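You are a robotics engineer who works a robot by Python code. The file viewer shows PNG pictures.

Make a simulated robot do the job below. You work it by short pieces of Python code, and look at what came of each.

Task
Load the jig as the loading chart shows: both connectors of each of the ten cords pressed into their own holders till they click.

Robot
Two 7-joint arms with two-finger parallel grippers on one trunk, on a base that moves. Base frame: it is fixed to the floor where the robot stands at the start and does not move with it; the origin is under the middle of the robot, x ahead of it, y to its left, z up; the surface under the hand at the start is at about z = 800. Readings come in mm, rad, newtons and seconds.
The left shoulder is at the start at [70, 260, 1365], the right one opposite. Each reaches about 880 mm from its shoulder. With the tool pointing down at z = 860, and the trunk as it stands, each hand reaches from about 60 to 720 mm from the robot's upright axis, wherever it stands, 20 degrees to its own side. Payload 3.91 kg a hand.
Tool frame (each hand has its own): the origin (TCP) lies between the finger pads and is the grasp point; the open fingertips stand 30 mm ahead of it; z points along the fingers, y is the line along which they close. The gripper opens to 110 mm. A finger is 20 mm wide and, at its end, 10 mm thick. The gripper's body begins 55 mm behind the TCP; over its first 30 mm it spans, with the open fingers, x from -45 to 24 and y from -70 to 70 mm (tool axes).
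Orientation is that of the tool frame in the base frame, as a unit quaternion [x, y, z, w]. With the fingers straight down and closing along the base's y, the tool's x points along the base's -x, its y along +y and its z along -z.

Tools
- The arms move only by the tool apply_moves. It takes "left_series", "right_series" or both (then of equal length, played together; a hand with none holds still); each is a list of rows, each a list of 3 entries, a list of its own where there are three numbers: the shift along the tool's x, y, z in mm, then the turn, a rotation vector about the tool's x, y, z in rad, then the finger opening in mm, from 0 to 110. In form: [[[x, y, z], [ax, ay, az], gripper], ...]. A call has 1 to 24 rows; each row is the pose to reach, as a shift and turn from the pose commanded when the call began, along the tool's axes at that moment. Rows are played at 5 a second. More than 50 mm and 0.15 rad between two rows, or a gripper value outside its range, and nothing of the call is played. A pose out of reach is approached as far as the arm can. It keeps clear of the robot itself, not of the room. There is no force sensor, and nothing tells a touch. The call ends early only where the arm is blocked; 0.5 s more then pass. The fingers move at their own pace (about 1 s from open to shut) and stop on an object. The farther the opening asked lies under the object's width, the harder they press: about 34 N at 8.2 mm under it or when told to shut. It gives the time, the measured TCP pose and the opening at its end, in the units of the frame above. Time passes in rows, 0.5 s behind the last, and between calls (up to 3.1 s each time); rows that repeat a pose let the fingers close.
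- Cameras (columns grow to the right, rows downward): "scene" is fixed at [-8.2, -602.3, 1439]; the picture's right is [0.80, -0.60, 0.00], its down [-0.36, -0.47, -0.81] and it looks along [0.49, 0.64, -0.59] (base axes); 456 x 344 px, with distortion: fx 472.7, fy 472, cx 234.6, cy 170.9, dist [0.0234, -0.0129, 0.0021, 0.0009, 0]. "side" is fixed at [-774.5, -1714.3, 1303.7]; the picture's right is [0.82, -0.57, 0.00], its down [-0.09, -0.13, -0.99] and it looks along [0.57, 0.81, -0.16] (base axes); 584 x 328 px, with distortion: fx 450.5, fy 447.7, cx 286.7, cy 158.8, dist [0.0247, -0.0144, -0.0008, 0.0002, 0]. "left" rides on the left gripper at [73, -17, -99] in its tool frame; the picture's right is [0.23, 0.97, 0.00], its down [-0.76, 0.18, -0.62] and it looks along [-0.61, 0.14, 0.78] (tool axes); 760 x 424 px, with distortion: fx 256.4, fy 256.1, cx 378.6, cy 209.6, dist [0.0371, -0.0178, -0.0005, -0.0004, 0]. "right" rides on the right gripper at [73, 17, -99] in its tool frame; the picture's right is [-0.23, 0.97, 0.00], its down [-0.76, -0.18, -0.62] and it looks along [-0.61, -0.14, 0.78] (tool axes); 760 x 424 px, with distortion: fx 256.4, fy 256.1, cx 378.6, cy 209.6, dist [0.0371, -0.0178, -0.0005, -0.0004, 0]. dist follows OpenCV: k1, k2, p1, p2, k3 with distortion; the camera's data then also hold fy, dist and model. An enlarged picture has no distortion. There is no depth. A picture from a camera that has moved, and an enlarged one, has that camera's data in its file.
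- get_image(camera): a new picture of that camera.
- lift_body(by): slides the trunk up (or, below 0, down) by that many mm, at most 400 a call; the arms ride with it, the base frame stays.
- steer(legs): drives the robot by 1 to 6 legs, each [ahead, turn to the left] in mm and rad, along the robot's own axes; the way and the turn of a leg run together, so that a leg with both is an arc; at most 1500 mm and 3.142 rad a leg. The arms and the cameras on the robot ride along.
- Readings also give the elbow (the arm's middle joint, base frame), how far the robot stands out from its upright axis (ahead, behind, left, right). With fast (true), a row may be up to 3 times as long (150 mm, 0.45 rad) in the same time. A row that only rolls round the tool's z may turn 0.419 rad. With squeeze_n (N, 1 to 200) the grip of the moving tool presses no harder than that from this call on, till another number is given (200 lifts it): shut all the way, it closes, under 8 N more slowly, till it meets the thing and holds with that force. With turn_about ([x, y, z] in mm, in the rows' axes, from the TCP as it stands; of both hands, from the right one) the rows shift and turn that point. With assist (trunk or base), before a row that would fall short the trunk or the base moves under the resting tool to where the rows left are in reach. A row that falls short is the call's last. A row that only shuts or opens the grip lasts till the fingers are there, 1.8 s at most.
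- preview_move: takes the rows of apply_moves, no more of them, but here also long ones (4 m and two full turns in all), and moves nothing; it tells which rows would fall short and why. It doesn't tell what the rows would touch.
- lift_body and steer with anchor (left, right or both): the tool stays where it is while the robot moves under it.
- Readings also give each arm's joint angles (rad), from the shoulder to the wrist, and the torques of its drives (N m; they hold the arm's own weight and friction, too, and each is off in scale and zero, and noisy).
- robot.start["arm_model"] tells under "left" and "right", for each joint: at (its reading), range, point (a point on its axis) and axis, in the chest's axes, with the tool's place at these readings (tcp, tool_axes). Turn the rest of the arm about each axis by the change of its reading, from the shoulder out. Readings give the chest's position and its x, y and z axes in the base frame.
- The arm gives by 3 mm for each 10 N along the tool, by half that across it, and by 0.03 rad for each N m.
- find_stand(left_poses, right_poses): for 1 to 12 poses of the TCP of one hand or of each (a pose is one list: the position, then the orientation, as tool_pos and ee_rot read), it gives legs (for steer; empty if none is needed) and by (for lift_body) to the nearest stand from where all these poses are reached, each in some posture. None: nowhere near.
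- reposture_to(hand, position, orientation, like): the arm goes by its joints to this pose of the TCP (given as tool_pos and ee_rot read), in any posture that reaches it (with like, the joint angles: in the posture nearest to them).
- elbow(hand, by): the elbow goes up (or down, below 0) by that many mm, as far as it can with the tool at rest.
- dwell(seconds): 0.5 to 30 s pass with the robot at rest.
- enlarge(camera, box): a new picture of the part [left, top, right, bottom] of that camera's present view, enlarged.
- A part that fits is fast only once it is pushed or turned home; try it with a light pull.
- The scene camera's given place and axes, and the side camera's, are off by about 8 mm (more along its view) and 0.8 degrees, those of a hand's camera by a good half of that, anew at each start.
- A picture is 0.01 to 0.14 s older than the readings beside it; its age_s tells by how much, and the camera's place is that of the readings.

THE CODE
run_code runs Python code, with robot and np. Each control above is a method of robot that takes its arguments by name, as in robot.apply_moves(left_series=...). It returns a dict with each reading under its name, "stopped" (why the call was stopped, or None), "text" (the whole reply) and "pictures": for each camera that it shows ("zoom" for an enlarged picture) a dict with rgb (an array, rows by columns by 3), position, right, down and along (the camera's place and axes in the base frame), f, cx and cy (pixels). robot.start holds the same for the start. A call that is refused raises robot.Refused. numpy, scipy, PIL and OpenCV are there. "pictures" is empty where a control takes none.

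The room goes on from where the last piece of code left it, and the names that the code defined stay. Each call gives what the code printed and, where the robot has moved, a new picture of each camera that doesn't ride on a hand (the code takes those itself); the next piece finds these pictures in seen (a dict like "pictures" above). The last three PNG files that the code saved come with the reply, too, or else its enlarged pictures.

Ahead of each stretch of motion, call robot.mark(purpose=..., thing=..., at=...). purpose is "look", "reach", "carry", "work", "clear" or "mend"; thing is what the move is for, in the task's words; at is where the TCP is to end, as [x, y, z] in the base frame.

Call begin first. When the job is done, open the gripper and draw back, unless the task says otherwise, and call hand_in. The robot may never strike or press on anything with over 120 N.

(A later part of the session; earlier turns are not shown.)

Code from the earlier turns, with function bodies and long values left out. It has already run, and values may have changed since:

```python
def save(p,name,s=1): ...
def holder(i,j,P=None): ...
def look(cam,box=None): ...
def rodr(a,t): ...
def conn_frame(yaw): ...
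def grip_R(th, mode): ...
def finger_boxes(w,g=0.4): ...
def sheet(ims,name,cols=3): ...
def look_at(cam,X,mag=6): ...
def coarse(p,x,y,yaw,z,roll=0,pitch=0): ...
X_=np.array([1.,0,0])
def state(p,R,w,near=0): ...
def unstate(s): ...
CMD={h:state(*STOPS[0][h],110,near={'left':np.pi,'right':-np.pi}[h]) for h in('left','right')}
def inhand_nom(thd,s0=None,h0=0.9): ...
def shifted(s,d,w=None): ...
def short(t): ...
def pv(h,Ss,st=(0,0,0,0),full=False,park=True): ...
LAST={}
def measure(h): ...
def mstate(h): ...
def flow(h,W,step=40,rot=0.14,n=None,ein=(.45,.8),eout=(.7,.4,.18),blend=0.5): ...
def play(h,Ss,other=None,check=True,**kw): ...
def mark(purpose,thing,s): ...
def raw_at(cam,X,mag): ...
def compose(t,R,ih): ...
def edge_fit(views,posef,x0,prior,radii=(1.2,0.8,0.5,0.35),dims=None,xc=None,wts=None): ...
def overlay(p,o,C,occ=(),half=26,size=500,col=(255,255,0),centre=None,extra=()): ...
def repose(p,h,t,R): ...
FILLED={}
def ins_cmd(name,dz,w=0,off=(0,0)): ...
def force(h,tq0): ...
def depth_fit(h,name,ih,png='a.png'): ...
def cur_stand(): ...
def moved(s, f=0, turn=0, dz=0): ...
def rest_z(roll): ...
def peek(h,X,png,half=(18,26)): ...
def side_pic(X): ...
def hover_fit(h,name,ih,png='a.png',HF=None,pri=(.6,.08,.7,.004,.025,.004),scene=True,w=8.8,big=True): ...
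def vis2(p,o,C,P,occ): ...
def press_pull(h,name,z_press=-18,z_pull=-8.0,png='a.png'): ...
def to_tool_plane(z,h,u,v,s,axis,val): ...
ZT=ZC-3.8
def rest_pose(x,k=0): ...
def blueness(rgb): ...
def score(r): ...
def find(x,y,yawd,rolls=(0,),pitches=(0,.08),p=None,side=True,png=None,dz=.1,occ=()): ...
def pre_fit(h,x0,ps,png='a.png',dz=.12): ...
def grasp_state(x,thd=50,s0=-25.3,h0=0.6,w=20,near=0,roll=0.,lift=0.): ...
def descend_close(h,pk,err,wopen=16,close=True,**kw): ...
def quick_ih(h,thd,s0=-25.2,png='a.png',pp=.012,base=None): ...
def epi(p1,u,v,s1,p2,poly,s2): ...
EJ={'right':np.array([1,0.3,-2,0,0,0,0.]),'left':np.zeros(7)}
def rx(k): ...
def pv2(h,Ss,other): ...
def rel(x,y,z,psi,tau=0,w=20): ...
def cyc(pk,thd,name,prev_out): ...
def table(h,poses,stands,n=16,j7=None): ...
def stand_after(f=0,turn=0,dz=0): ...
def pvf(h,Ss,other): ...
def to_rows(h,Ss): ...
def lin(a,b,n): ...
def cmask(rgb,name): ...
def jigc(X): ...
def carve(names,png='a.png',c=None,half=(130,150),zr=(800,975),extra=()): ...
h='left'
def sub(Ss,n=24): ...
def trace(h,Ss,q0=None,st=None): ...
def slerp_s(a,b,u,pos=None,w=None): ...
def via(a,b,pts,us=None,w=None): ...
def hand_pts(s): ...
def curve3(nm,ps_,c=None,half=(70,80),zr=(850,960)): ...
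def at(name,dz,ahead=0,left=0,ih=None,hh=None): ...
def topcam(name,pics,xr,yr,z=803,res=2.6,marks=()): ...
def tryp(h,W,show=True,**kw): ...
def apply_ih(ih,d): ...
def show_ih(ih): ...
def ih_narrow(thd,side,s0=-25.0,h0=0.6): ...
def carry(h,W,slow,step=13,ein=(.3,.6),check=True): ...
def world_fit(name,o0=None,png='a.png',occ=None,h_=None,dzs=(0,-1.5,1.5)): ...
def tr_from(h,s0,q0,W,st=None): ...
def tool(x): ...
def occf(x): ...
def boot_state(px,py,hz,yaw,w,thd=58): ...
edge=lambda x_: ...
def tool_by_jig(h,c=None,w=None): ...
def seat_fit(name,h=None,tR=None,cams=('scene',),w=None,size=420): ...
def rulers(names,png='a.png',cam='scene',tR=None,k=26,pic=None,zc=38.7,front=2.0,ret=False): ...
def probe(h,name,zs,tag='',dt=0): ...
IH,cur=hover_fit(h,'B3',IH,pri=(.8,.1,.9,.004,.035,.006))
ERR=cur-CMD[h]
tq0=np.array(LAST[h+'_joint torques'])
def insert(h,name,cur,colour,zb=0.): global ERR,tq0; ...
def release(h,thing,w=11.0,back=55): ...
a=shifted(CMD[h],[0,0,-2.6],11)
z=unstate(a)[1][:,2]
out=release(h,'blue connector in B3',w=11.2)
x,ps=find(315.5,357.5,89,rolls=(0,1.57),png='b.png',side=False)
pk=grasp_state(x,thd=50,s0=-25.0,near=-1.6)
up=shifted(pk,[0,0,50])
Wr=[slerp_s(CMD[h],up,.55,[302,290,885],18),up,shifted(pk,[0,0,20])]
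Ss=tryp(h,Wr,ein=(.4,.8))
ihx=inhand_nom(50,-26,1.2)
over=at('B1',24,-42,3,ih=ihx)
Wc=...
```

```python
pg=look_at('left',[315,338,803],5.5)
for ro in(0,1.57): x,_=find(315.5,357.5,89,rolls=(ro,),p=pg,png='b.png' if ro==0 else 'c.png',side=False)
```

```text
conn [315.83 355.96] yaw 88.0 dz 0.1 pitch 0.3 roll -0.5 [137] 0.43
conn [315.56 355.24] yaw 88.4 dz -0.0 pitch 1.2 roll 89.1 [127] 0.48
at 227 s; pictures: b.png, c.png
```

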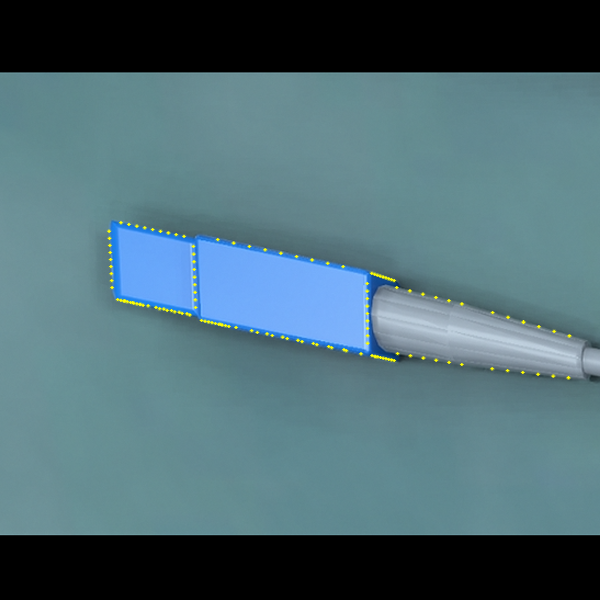

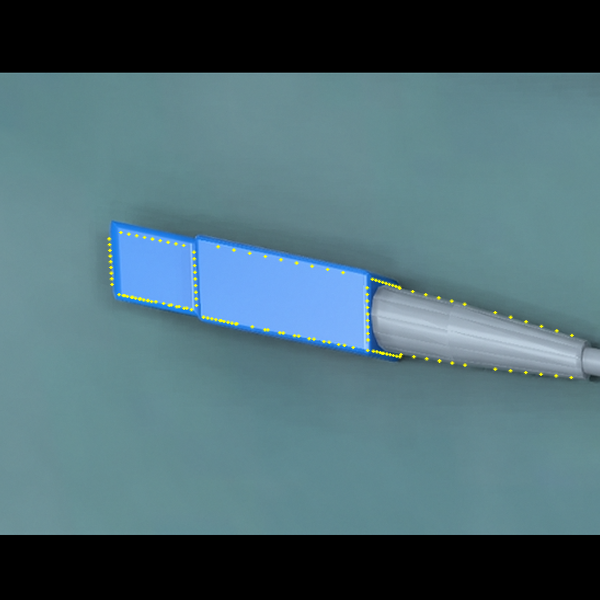

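```python
x,_=find(315.5,357.5,89,rolls=(0,),p=pg,side=False)
pk=grasp_state(x,thd=50,s0=-25.0,near=-1.6);up=shifted(pk,[0,0,50]);mark('reach','grey connector',pk)
Wr=[slerp_s(CMD[h],up,.55,[298,285,885],18),up,shifted(pk,[0,0,20])];r=play(h,tryp(h,Wr,ein=(.4,.8)))
x,err=pre_fit(h,x,None);save(look_at('side',[310,200,830],6),'b.png',2)
```

```text
conn [315.83 355.96] yaw 88.0 dz 0.1 pitch 0.3 roll -0.5 [137] 0.43
17 ok q3 max -2.34 j5 min -1.18 j6 min -0.52 j2 min 0.07 end [ 1.27  0.07 -2.57  0.97 -1.16 -0.09 -2.05]
t=230.8 left tip [314.63 337.63 828.25] err [-0.6  -1.02  1.07] [-0.0047, 0.0049, 0.0025] w 20.4 q [ 1.23  0.14 -2.33  0.94 -1.28 -0.27 -2.16] chest 1378.1
conn [315.05 355.3 ] yaw 88.1 dz 0.1 pitch 0.2 roll -0.3 tool corr [ 0.07  0.06 -0.1 ] [133] 0.22
err [-0.53 -0.97  0.97] [-0.0047, 0.0049, 0.0025]
at 231 s; pictures: scene, side, a.png, b.png
```

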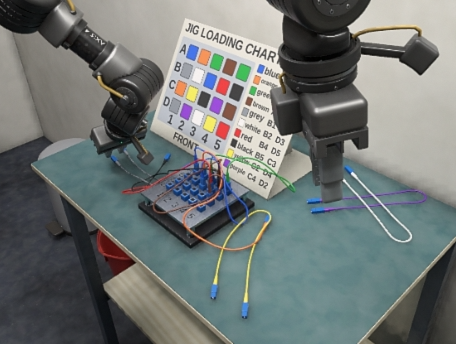

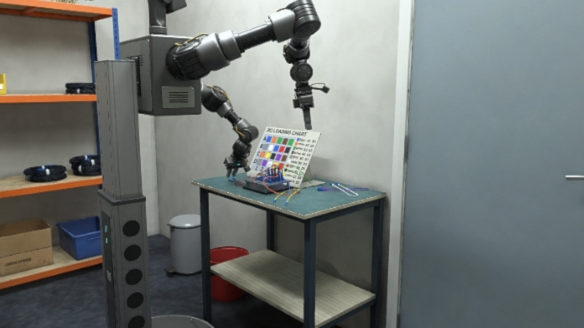

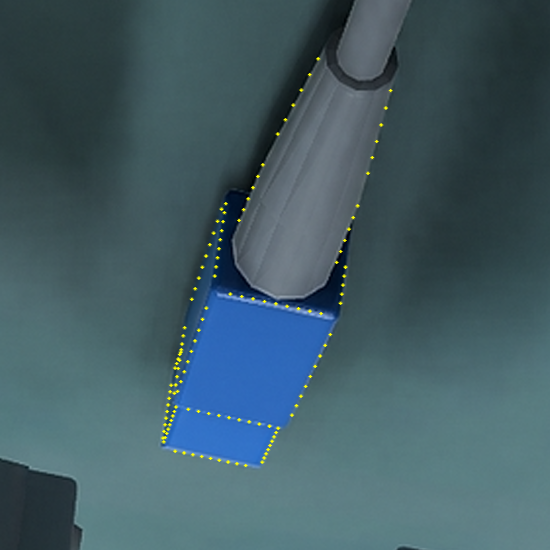

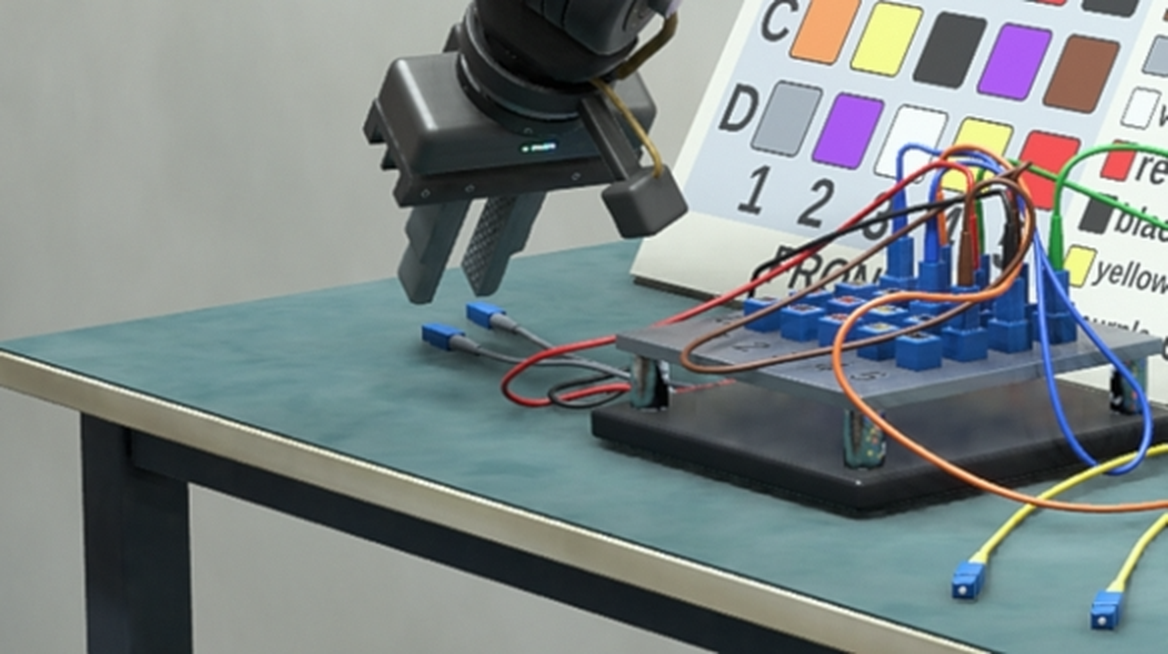

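```python
GW=8.8;pk=grasp_state(x,thd=50,s0=-24.8,near=-1.6);r=descend_close(h,pk,err);assert 7.3<r['left_gripper_width']<9
IH=quick_ih(h,50,png=None);EJ['left']=np.array([0.3,-0.8,0.5,0,0,0,0])
up=shifted(CMD[h],[0,-6,45]);over=at('B1',24,-44,3);over[4]-=.1;hov=at('B1',5.5)
mark('carry','grey connector to B1',hov)
Wc=[up]+via(up,over,[[306,270,888],[308,175,912]],[.38,.85],0)+[over,at('B1',4.5,-36,3)];print([int(hand_pts(s)[:16,2].min()) for s in flow(h,Wc)])
r=carry(h,Wc,[at('B1',4.5,-15,1),hov])
IH,cur=hover_fit(h,'B1',IH);save(look_at('scene',[360,150,840],3.2),'c.png',2.2)
```

```text
t=232.5 left tip [315.76 339.59 805.7 ] err [ 0.73  0.44 -0.47] [-0.0027, 0.002, 0.0024] w 7.9 q [ 1.16  0.1  -2.31  0.78 -1.26 -0.27 -2.24] chest 1377.1
in hand [55] 0.23 slant 49.84 deg, finger corner s -25.25 h -0.03, nose y -0.01, yaw -0.03 roll 0.01
[851, 881, 904, 921, 929, 936, 943, 951, 955, 955, 953, 952, 949, 945, 940, 933, 922, 907, 900]
24 rows; q3 max -1.76 j5 min -1.35 j6 min -1.29
t=237.6 left tip [383.08 110.53 882.47] err [ 0.11 -1.21  1.26] [0.0023, 0.0023, -0.0015] w 7.9 q [ 1.21  0.3  -2.1   1.57 -0.52 -1.18 -0.51] chest 1377.2
tool corr [-0.67  0.15 -0.83] [0.0001, 0.0001, 0.0006] [37, 1] 0.33
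in hand d [-0.01  0.01  0.  ] [-0.0, -0.011, -0.002] depth -0.14 [52, 69, 54] 0.38 slant 50.46 deg, finger corner s -25.28 h 0.02, nose y -0.03, yaw -0.12 roll 0.04
NOSE from B1 ahead -1.11 left -0.14 up 5.58 | tilt about ahead 0.000 left 0.008 up 0.003
at 238 s; pictures: scene, side, a.png, b.png, c.png
```

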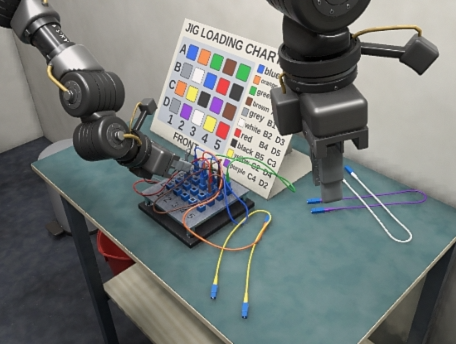

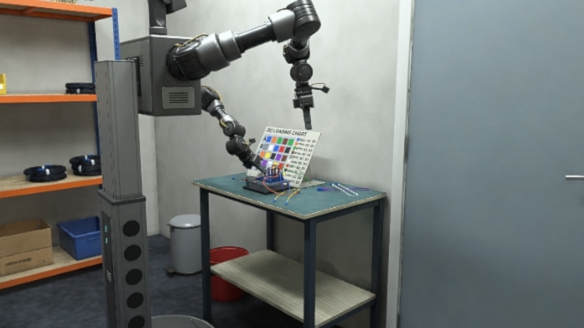

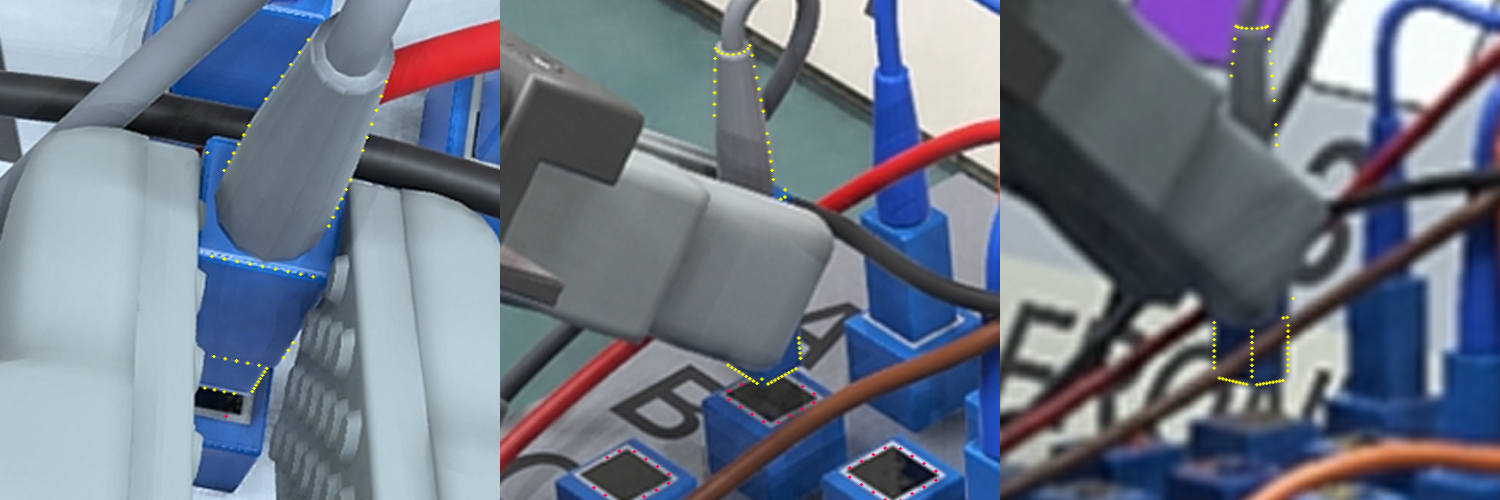

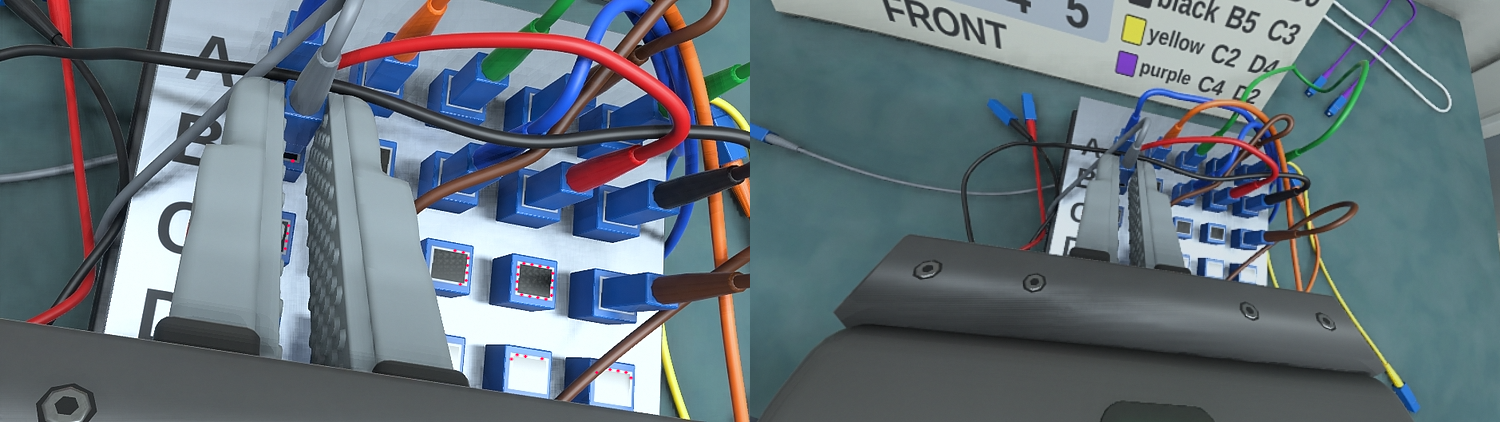

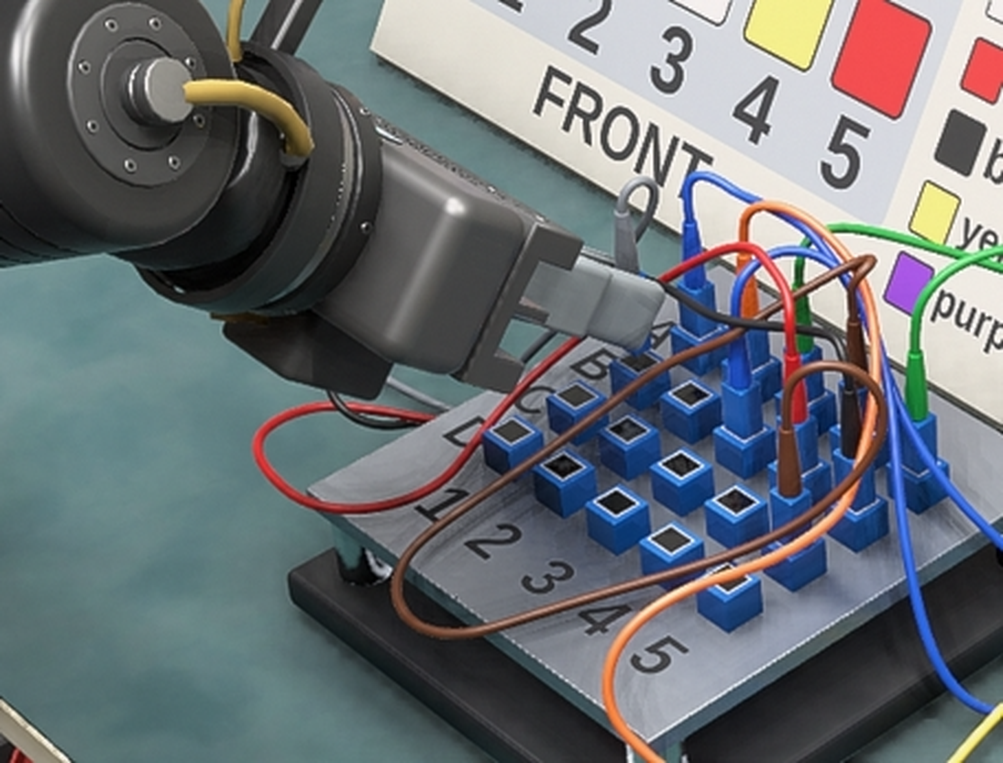

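```python
print(insert(h,'B1',cur,'grey'))
topcam('c.png',[look('left',[0,0,400,330]),look_at('left',[400,200,803],3)],(290,480),(110,400),res=4.5)
```

```text
t=239.0 left tip [383.04 110.4  874.32] err [-0.86 -1.62  3.21] [-0.0049, 0.0095, -0.0023] w 7.9 q [ 1.22  0.28 -2.16  1.55 -0.45 -1.17 -0.52] chest 1376.6
force [ 3.86  1.25 -7.87]
nose from B1 ahead -0.13 left 0.07 up -2.15 | tilt -0.000 -0.008 -0.005 [48, 4] 0.43 lag [-0.28  0.05  2.33]
t=240.9 left tip [383.22 110.2  866.03] err [-0.68 -1.82 -1.98] [-0.0043, 0.0043, -0.0019] w 7.9 q [ 1.21  0.27 -2.18  1.53 -0.43 -1.16 -0.52] chest 1375.7
force [ 2.59  1.98 -0.37]
nose from B1 ahead 0.07 left 0.01 up -10.20 | tilt -0.001 -0.003 -0.007 [66, 11] 0.27 lag [ 0.02  0.04 -2.61]
SEATED B1
True
at 241 s; pictures: scene, side, b.png, a.png, c.png
```

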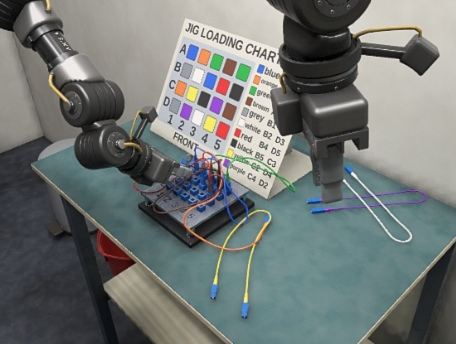

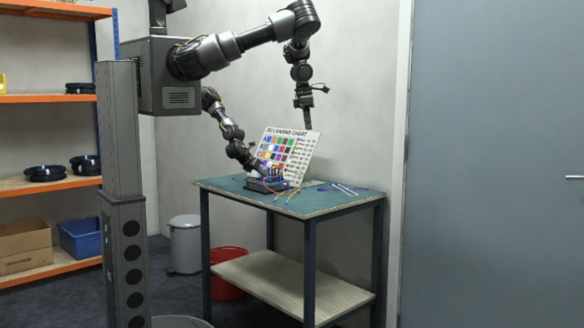

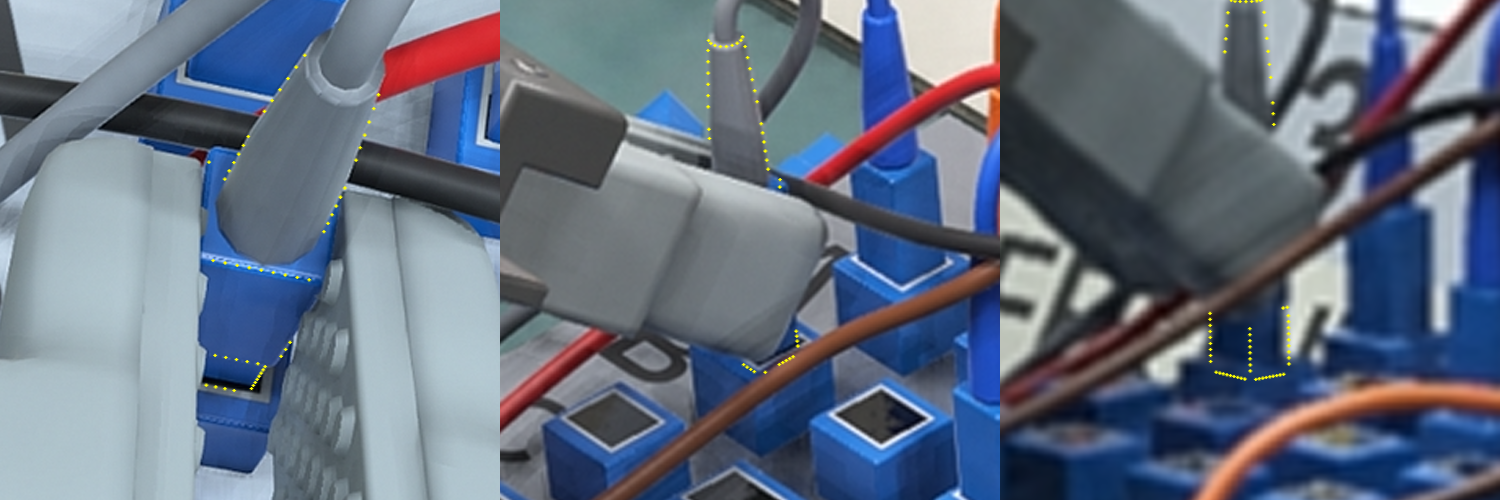

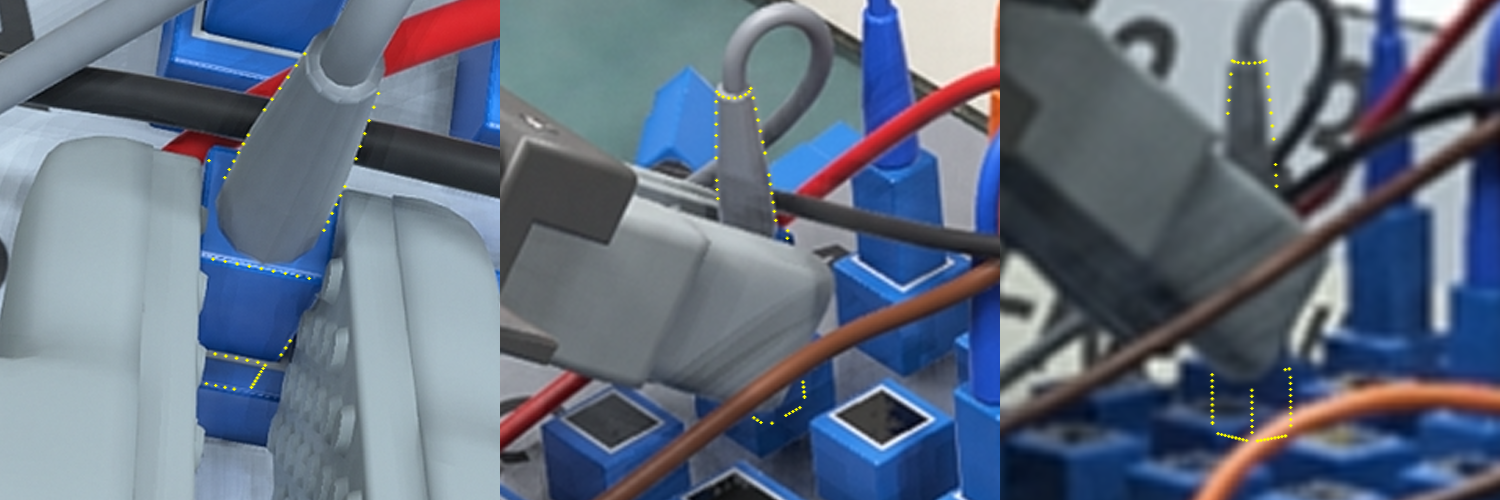

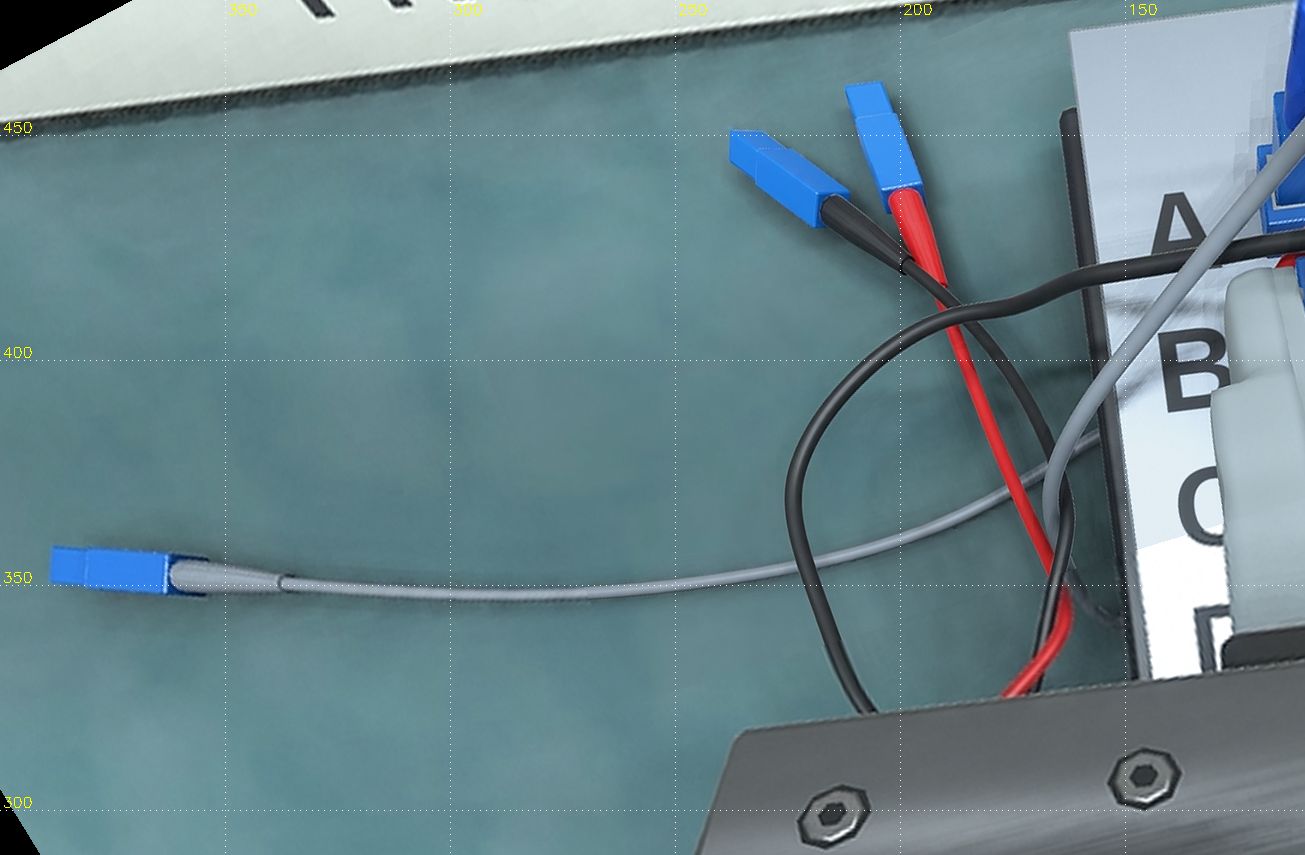

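```python
pb2=look_at('left',[437,215,804],5.5);best=None
for ro in(0,.4,.8,1.2,1.57,-.4,-.8,-1.2):
  for pt in(.04,.12):
    x0=coarse(pb2,448,234,np.radians(50),rest_z(ro),ro,pt)
    r=edge_fit([(pb2,())],rest_pose,[x0[0],x0[1],x0[2],0,pt,ro],np.array([3,3,.2,.15,.08,.2]),radii=(1.4,1,.7,.5,.35))
    if best is None or score(r)>score(best): best=r
xb=best[0];print(xb,np.degrees(xb[[2,4,5]]),best[2],best[3])
xr,_=find(461,208,17,rolls=(0,1.57),p=pb2,side=False)
sheet([overlay(pb2,*rest_pose(xb),half=34,size=700,centre=[437,215,804]),overlay(pb2,*rest_pose(xr),half=34,size=700,centre=[437,215,804])],'a.png')
```

```text
[446.66 233.41   0.92  -0.04   0.12   0.88] [52.53  6.98 50.66] [137] 0.36547312412179817
conn [458.78 207.02] yaw 21.0 dz 0.0 pitch 6.1 roll 9.7 [137] 0.56
at 241 s; pictures: a.png
```

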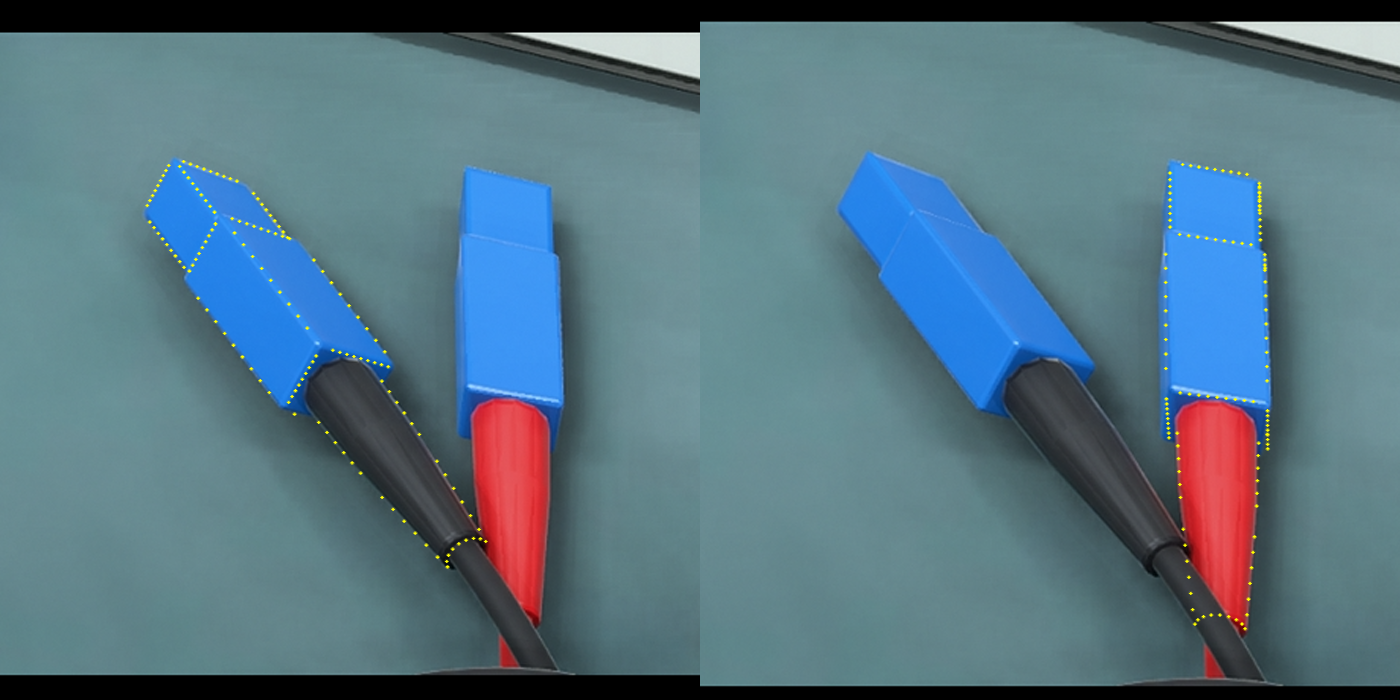

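```python
def gstate(px,py,hz,yawd,w,thd,lean=0.,near=3.1):
    R=conn_frame(np.radians(yawd))@rodr(X_,np.radians(lean))@grip_R(np.radians(thd),-1);return state(np.array([px,py,ZT+hz])-R@[10,0,30],R,w,near)
g1=gstate(438.8,224.7,3.2,38,17.5,70,lean=-8,near=3.6);print(g1,hand_pts(g1)[:16].round())
a=shifted(CMD[h],[0,0,-2.6],11.5);z=unstate(a)[1][:,2];out=shifted(a,-55*z+[0,0,6])
W=[out,np.r_[335,150,930,0.3,0.5,-.25,17.5],np.r_[375,205,940,1.7,0.0,-.15,17.5],np.r_[420,232,905,3.3,-0.2,-.1,17.5],shifted(g1,[0,2,55]),shifted(g1,[0,0,26])]
Ss=tryp(h,W,ein=(.25,.5,.8));print([int(hand_pts(s)[:16,2].min()) for s in Ss])
g2=gstate(412,256,1,25,14,50,near=3.6);tryp(h,W+[g1,g2]);print(pv(h,W+[g1,g2],park=False))
```

```text
[445.91 230.86 806.3    3.8   -0.35   0.14  17.5 ] [[491. 195. 910.]
 [480. 192. 938.]
 [405. 304. 891.]
 [395. 301. 919.]
 [442. 152. 887.]
 [431. 149. 915.]
 [356. 262. 868.]
 [346. 258. 895.]
 [391. 153. 900.]
 [377. 149. 937.]
 [342. 216. 889.]
 [328. 212. 926.]
 [362. 129. 887.]
 [348. 124. 924.]
 [314. 191. 876.]
 [300. 187. 913.]]
33 ok q3 max -1.02 j5 min -1.47 j6 min -1.26 j2 min 0.29 end [ 0.89  0.36 -1.06  0.93 -0.87 -0.79  2.27]
[894, 908, 931, 946, 956, 965, 972, 979, 984, 990, 994, 998, 1001, 1003, 1005, 1006, 1005, 1003, 1001, 998, 995, 991, 988, 984, 980, 976, 970, 965, 952, 934, 916, 900, 893]
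36 ok q3 max -1.02 j5 min -1.47 j6 min -1.27 j2 min 0.30 end [ 0.84  0.5  -1.49  1.22 -0.36 -0.98  2.08]
ok
at 241 s; pictures: scene, side
```

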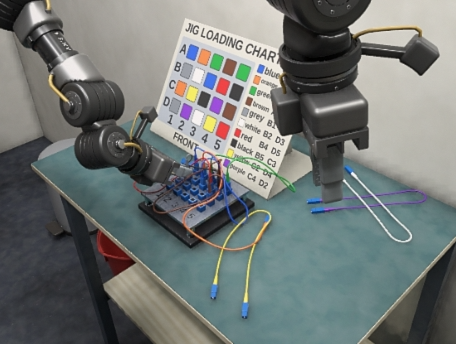

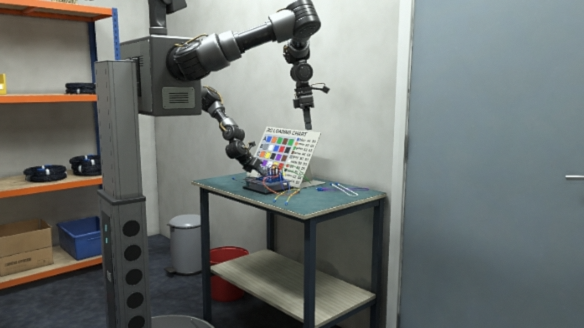

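```python
out=release(h,'grey connector in B1',w=11.5);mark('reach','black connector (its nose, to draw it off the red one)',g1)
r=play(h,flow(h,W,ein=(.25,.5,.8)))
x,err=pre_fit(h,xb,None,dz=.2);save(look('left'),'b.png',1.6);save(look_at('left',[440,215,804],3.6),'c.png',1.6)
```

```text
t=241.7 left tip [383.04 110.4  865.73] err [-0.86 -1.62  0.32] [-0.004, 0.0045, -0.0013] w 11.8 q [ 1.21  0.26 -2.18  1.52 -0.43 -1.16 -0.52] chest 1376.0
t=249.2 left tip [445.44 230.79 832.16] err [-0.48 -0.07 -0.14] [-0.0037, -0.0016, 0.0041] w 16.7 q [ 1.01  0.37 -1.36  0.92 -0.87 -0.62  2.49] chest 1378.2
conn [445.39 233.27] yaw 52.4 dz 0.0 pitch 7.1 roll 52.8 tool corr [ 0.1   0.01 -1.21] [126] 0.41
err [-0.38 -0.05 -1.35] [-0.0037, -0.0016, 0.0042]
at 249 s; pictures: scene, side, a.png, b.png, c.png
```

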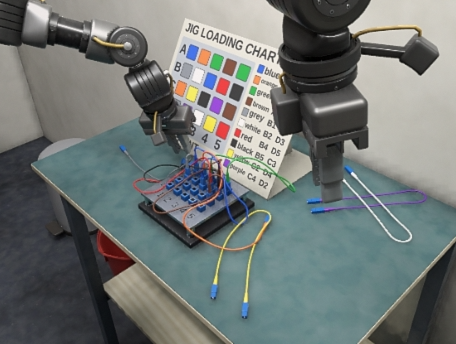

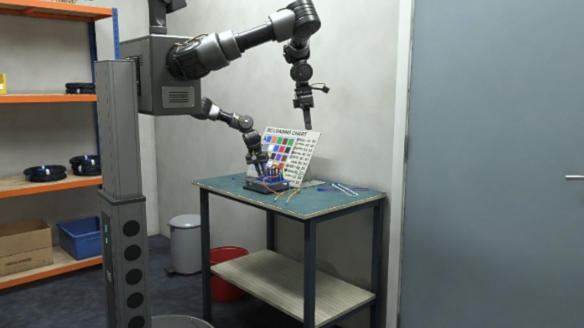

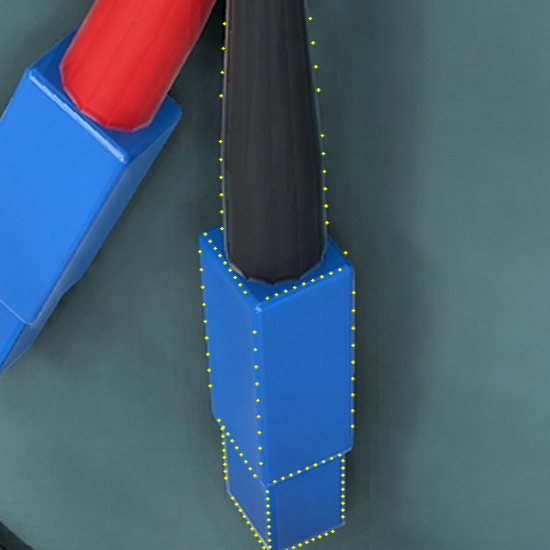

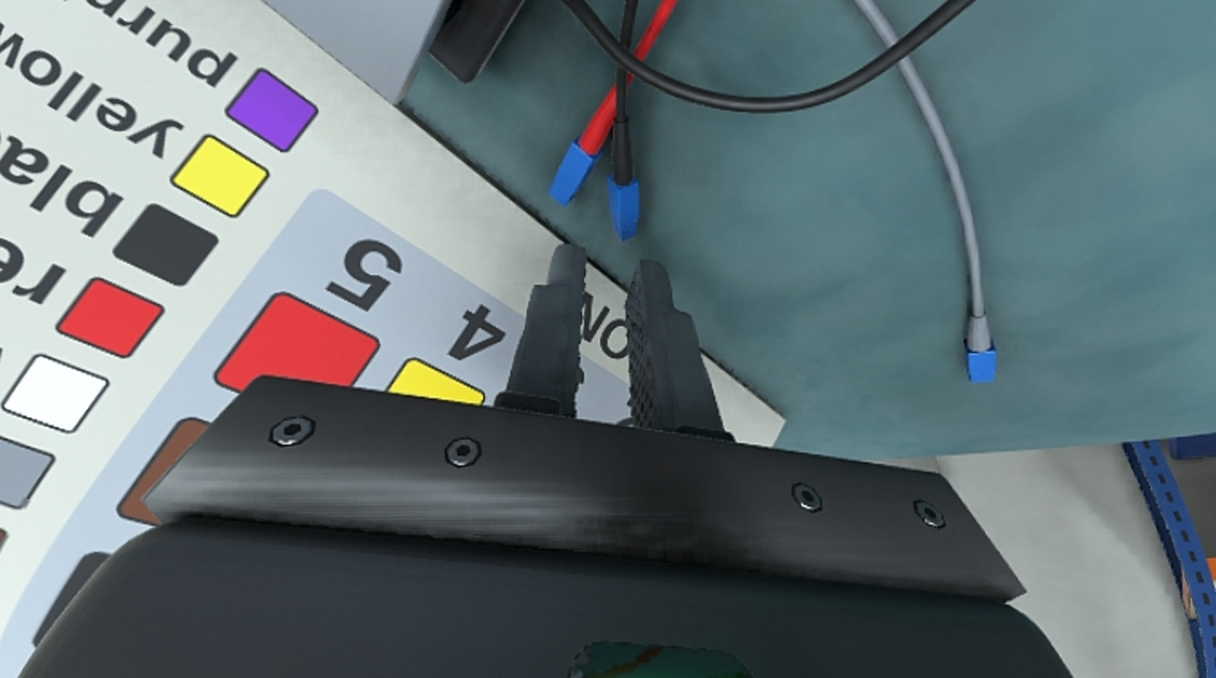

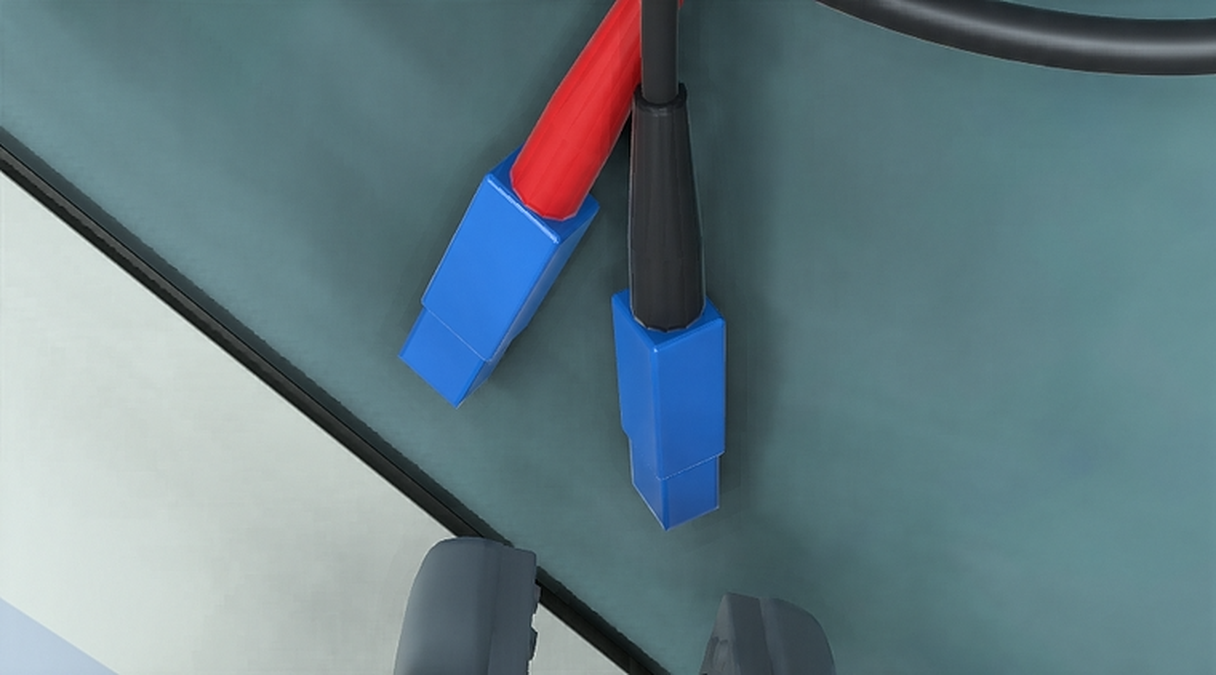

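```python
t0,R0_=measure(h);ph=repose(raw_at(h,[440,210,804],4.2),h,t0+[0.1,0,-1.2],R0_);xr,_=find(458,207,20,rolls=(0,.2),p=ph,side=False)
o,C=rest_pose(x);A=(o+C@[-12,0,0])[:2]+1.0*np.array([-.616,.788]);g1=gstate(A[0],A[1],3.6,38,17.5,70,lean=-8,near=3.6)
t,R=unstate(g1);orr,Cr=rest_pose(xr);pts=np.array([t+R@[xx,yy,30] for xx in(10,0,-10) for yy in(-19.2,19.2)]);print(np.round((pts-orr)@Cr,1))
mark('work','black connector (draw it off the red one)',g1)
r=descend_close(h,g1,err,wopen=17.5,squeeze_n=8)
save(look_at('left',[440,225,804],4),'b.png',1.5)
```

```text
conn [457.17 207.77] yaw 21.9 dz -0.1 pitch 6.4 roll 16.3 [131] 0.33
[[ -6.9   4.8  -0.2]
 [-16.8  38.1 -16.7]
 [  1.6   9.    3.1]
 [ -8.3  42.2 -13.4]
 [ 10.1  13.2   6.4]
 [  0.2  46.4 -10.1]]
t=251.2 left tip [445.03 229.5  807.91] err [ 0.04 -1.34 -0.13] [-0.0083, -0.0019, 0.0087] w 7.0 q [ 0.98  0.34 -1.38  0.83 -0.79 -0.58  2.43] chest 1378.2
at 251 s; pictures: scene, side, b.png
```

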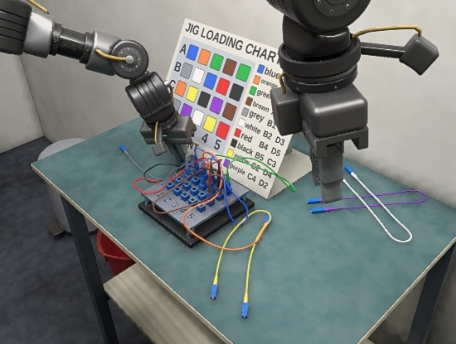

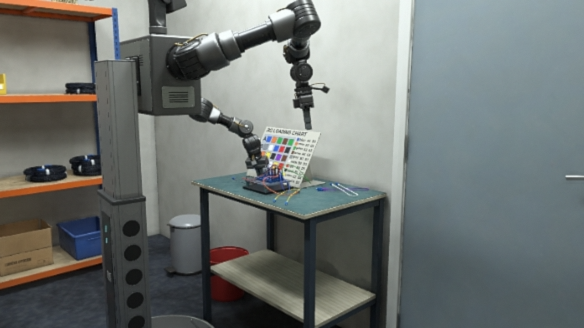

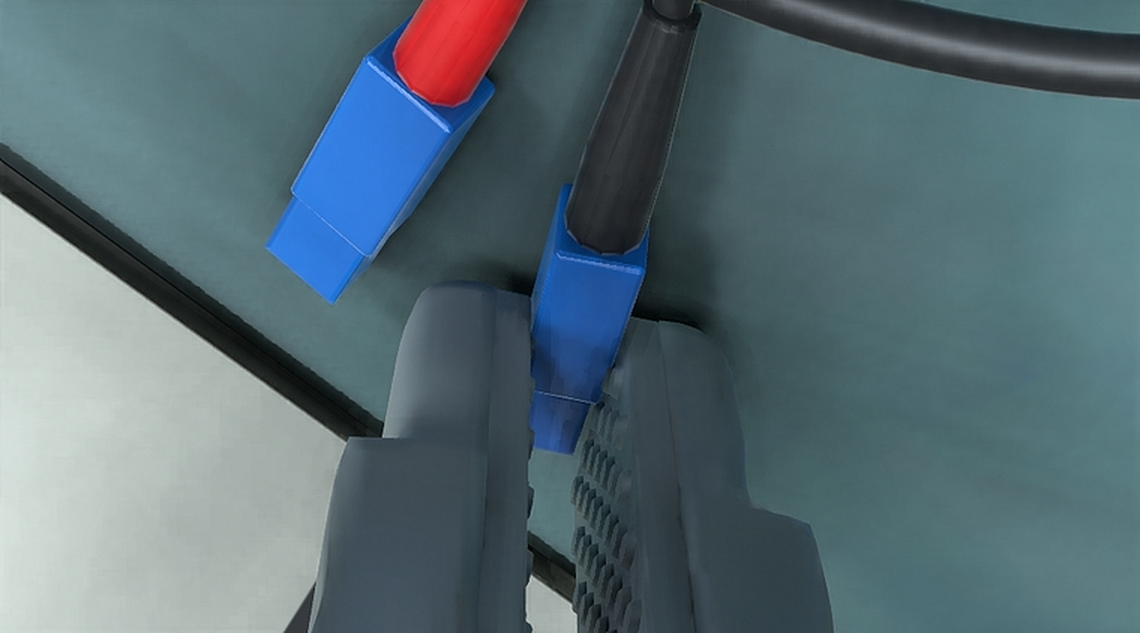

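```python
e=mstate(h)-CMD[h];e[6]=0;e[2]=-0.4;e[3:6]=0
g2=gstate(426,263,3.0,27,0,70,lean=0,near=3.6)-e;Ss=flow(h,[(CMD[h]+g2)/2+np.r_[1,0,1,0,0,0,0],g2],step=14,ein=(.5,),eout=(.5,))
r=play(h,Ss+[shifted(g2,0,10.3)])
t0,R0_=measure(h);tt=t0+[0.1,0,-.6];ph=repose(raw_at(h,[415,258,804],4.6),h,tt,R0_);oc=[(tt,R0_,finger_boxes(r['left_gripper_width'],0.6))];best=None
for ro in(1.57,1.3):
  for dx in(-2,0,2):
    r=edge_fit([(ph,oc)],rest_pose,[436.7+dx*.89,268.4+dx*.45,np.radians(27),0,.06,ro],np.array([3,3,.1,.3,.06,.2]),radii=(1.2,.8,.5,.35,.25))
    if best is None or score(r)>score(best): best=r
x=best[0];print(x,np.degrees(x[[2,4,5]]),best[2],best[3]);sheet([overlay(ph,*rest_pose(x),oc,half=24,size=700,centre=rest_pose(x)[0]+rest_pose(x)[1]@[-24,0,0])],'a.png');save(look('left'),'b.png',1.6)
```

```text
t=252.7 left tip [434.51 268.21 806.73] err [ 0.18 -0.4   0.2 ] [0.0002, -0.0013, 0.0037] w 9.9 q [ 1.01  0.37 -1.45  0.8  -0.84 -0.54  2.25] chest 1378.2
[438.16 269.78   0.53   0.12   0.07   1.44] [30.65  4.   82.6 ] [54] 0.4972274806245621
at 253 s; pictures: scene, side, a.png, b.png
```

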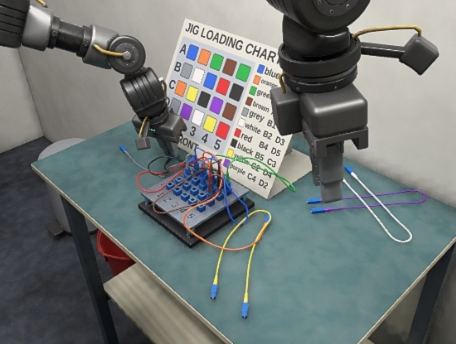

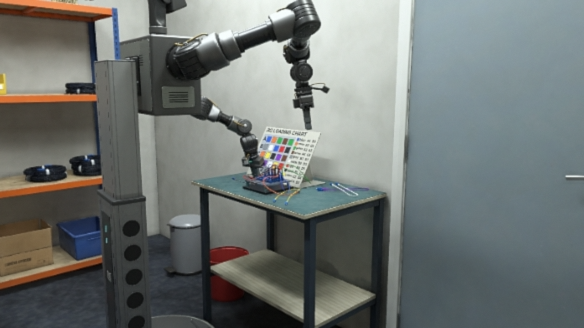

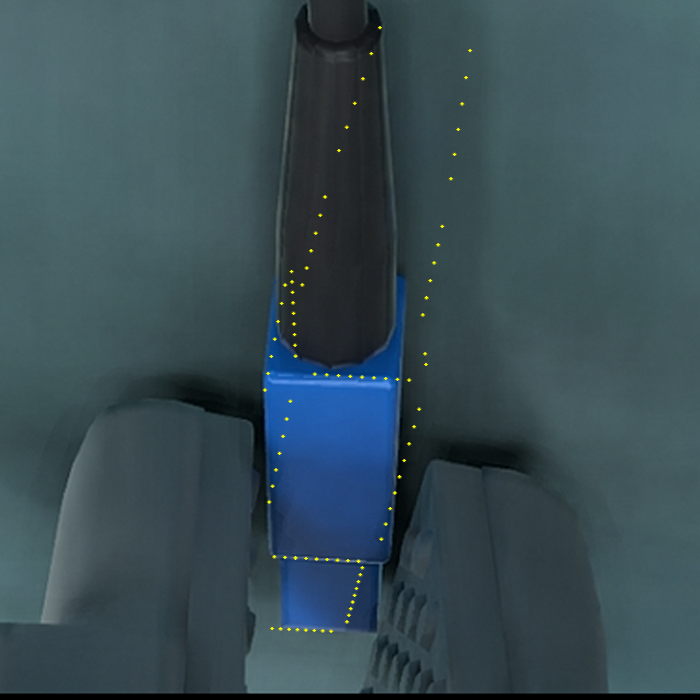

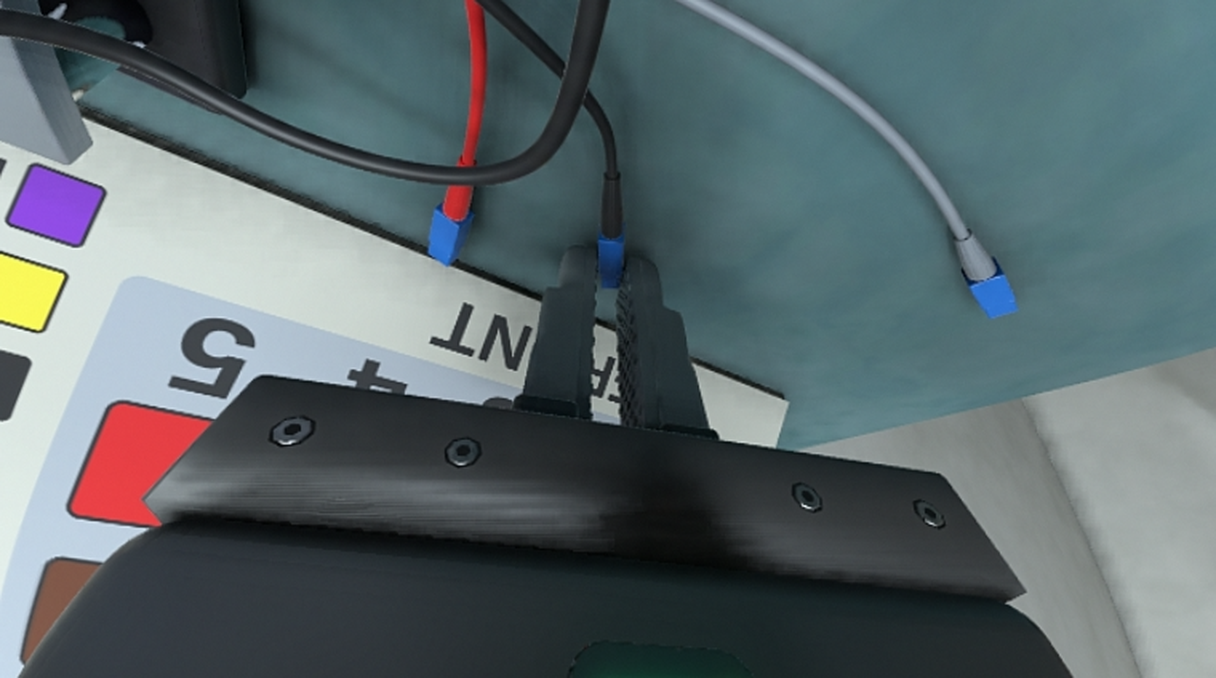

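```python
best=None
for yw in(36,39,42):
  for ro in(1.57,1.4):
    r=edge_fit([(ph,oc)],rest_pose,[437.2,271.3,np.radians(yw),0,.06,ro],np.array([3,3,.1,.3,.06,.2]),radii=(1.5,1,.7,.5,.35,.25))
    if best is None or score(r)>score(best): best=r
x=best[0];print(x,np.degrees(x[[2,4,5]]),best[2],best[3]);sheet([overlay(ph,*rest_pose(x),oc,half=24,size=700,centre=rest_pose(x)[0]+rest_pose(x)[1]@[-24,0,0])],'a.png')
xx=x.copy();xx[2]=np.radians(34);o,C=rest_pose(x);c=o+C@[-20,0,0];xx[:2]=c[:2]+20*np.array([np.cos(xx[2]),np.sin(xx[2])])
pk=grasp_state(xx,thd=47,s0=-24.8,near=3.6,w=14);print(pk,hand_pts(pk)[:16].round())
```

```text
[435.78 271.43   0.68   1.02   0.1    1.57] [39.15  5.94 89.78] [116] 0.585024634266078
[422.85 260.56 806.64   3.74  -0.65   0.    14.  ] [[449. 194. 902.]
 [434. 184. 926.]
 [371. 310. 902.]
 [356. 300. 926.]
 [404. 163. 860.]
 [389. 153. 884.]
 [325. 279. 860.]
 [310. 269. 884.]
 [351. 164. 865.]
 [331. 151. 897.]
 [307. 230. 865.]
 [287. 217. 897.]
 [325. 146. 841.]
 [305. 133. 873.]
 [280. 213. 841.]
 [260. 199. 873.]]
at 253 s; pictures: a.png
```

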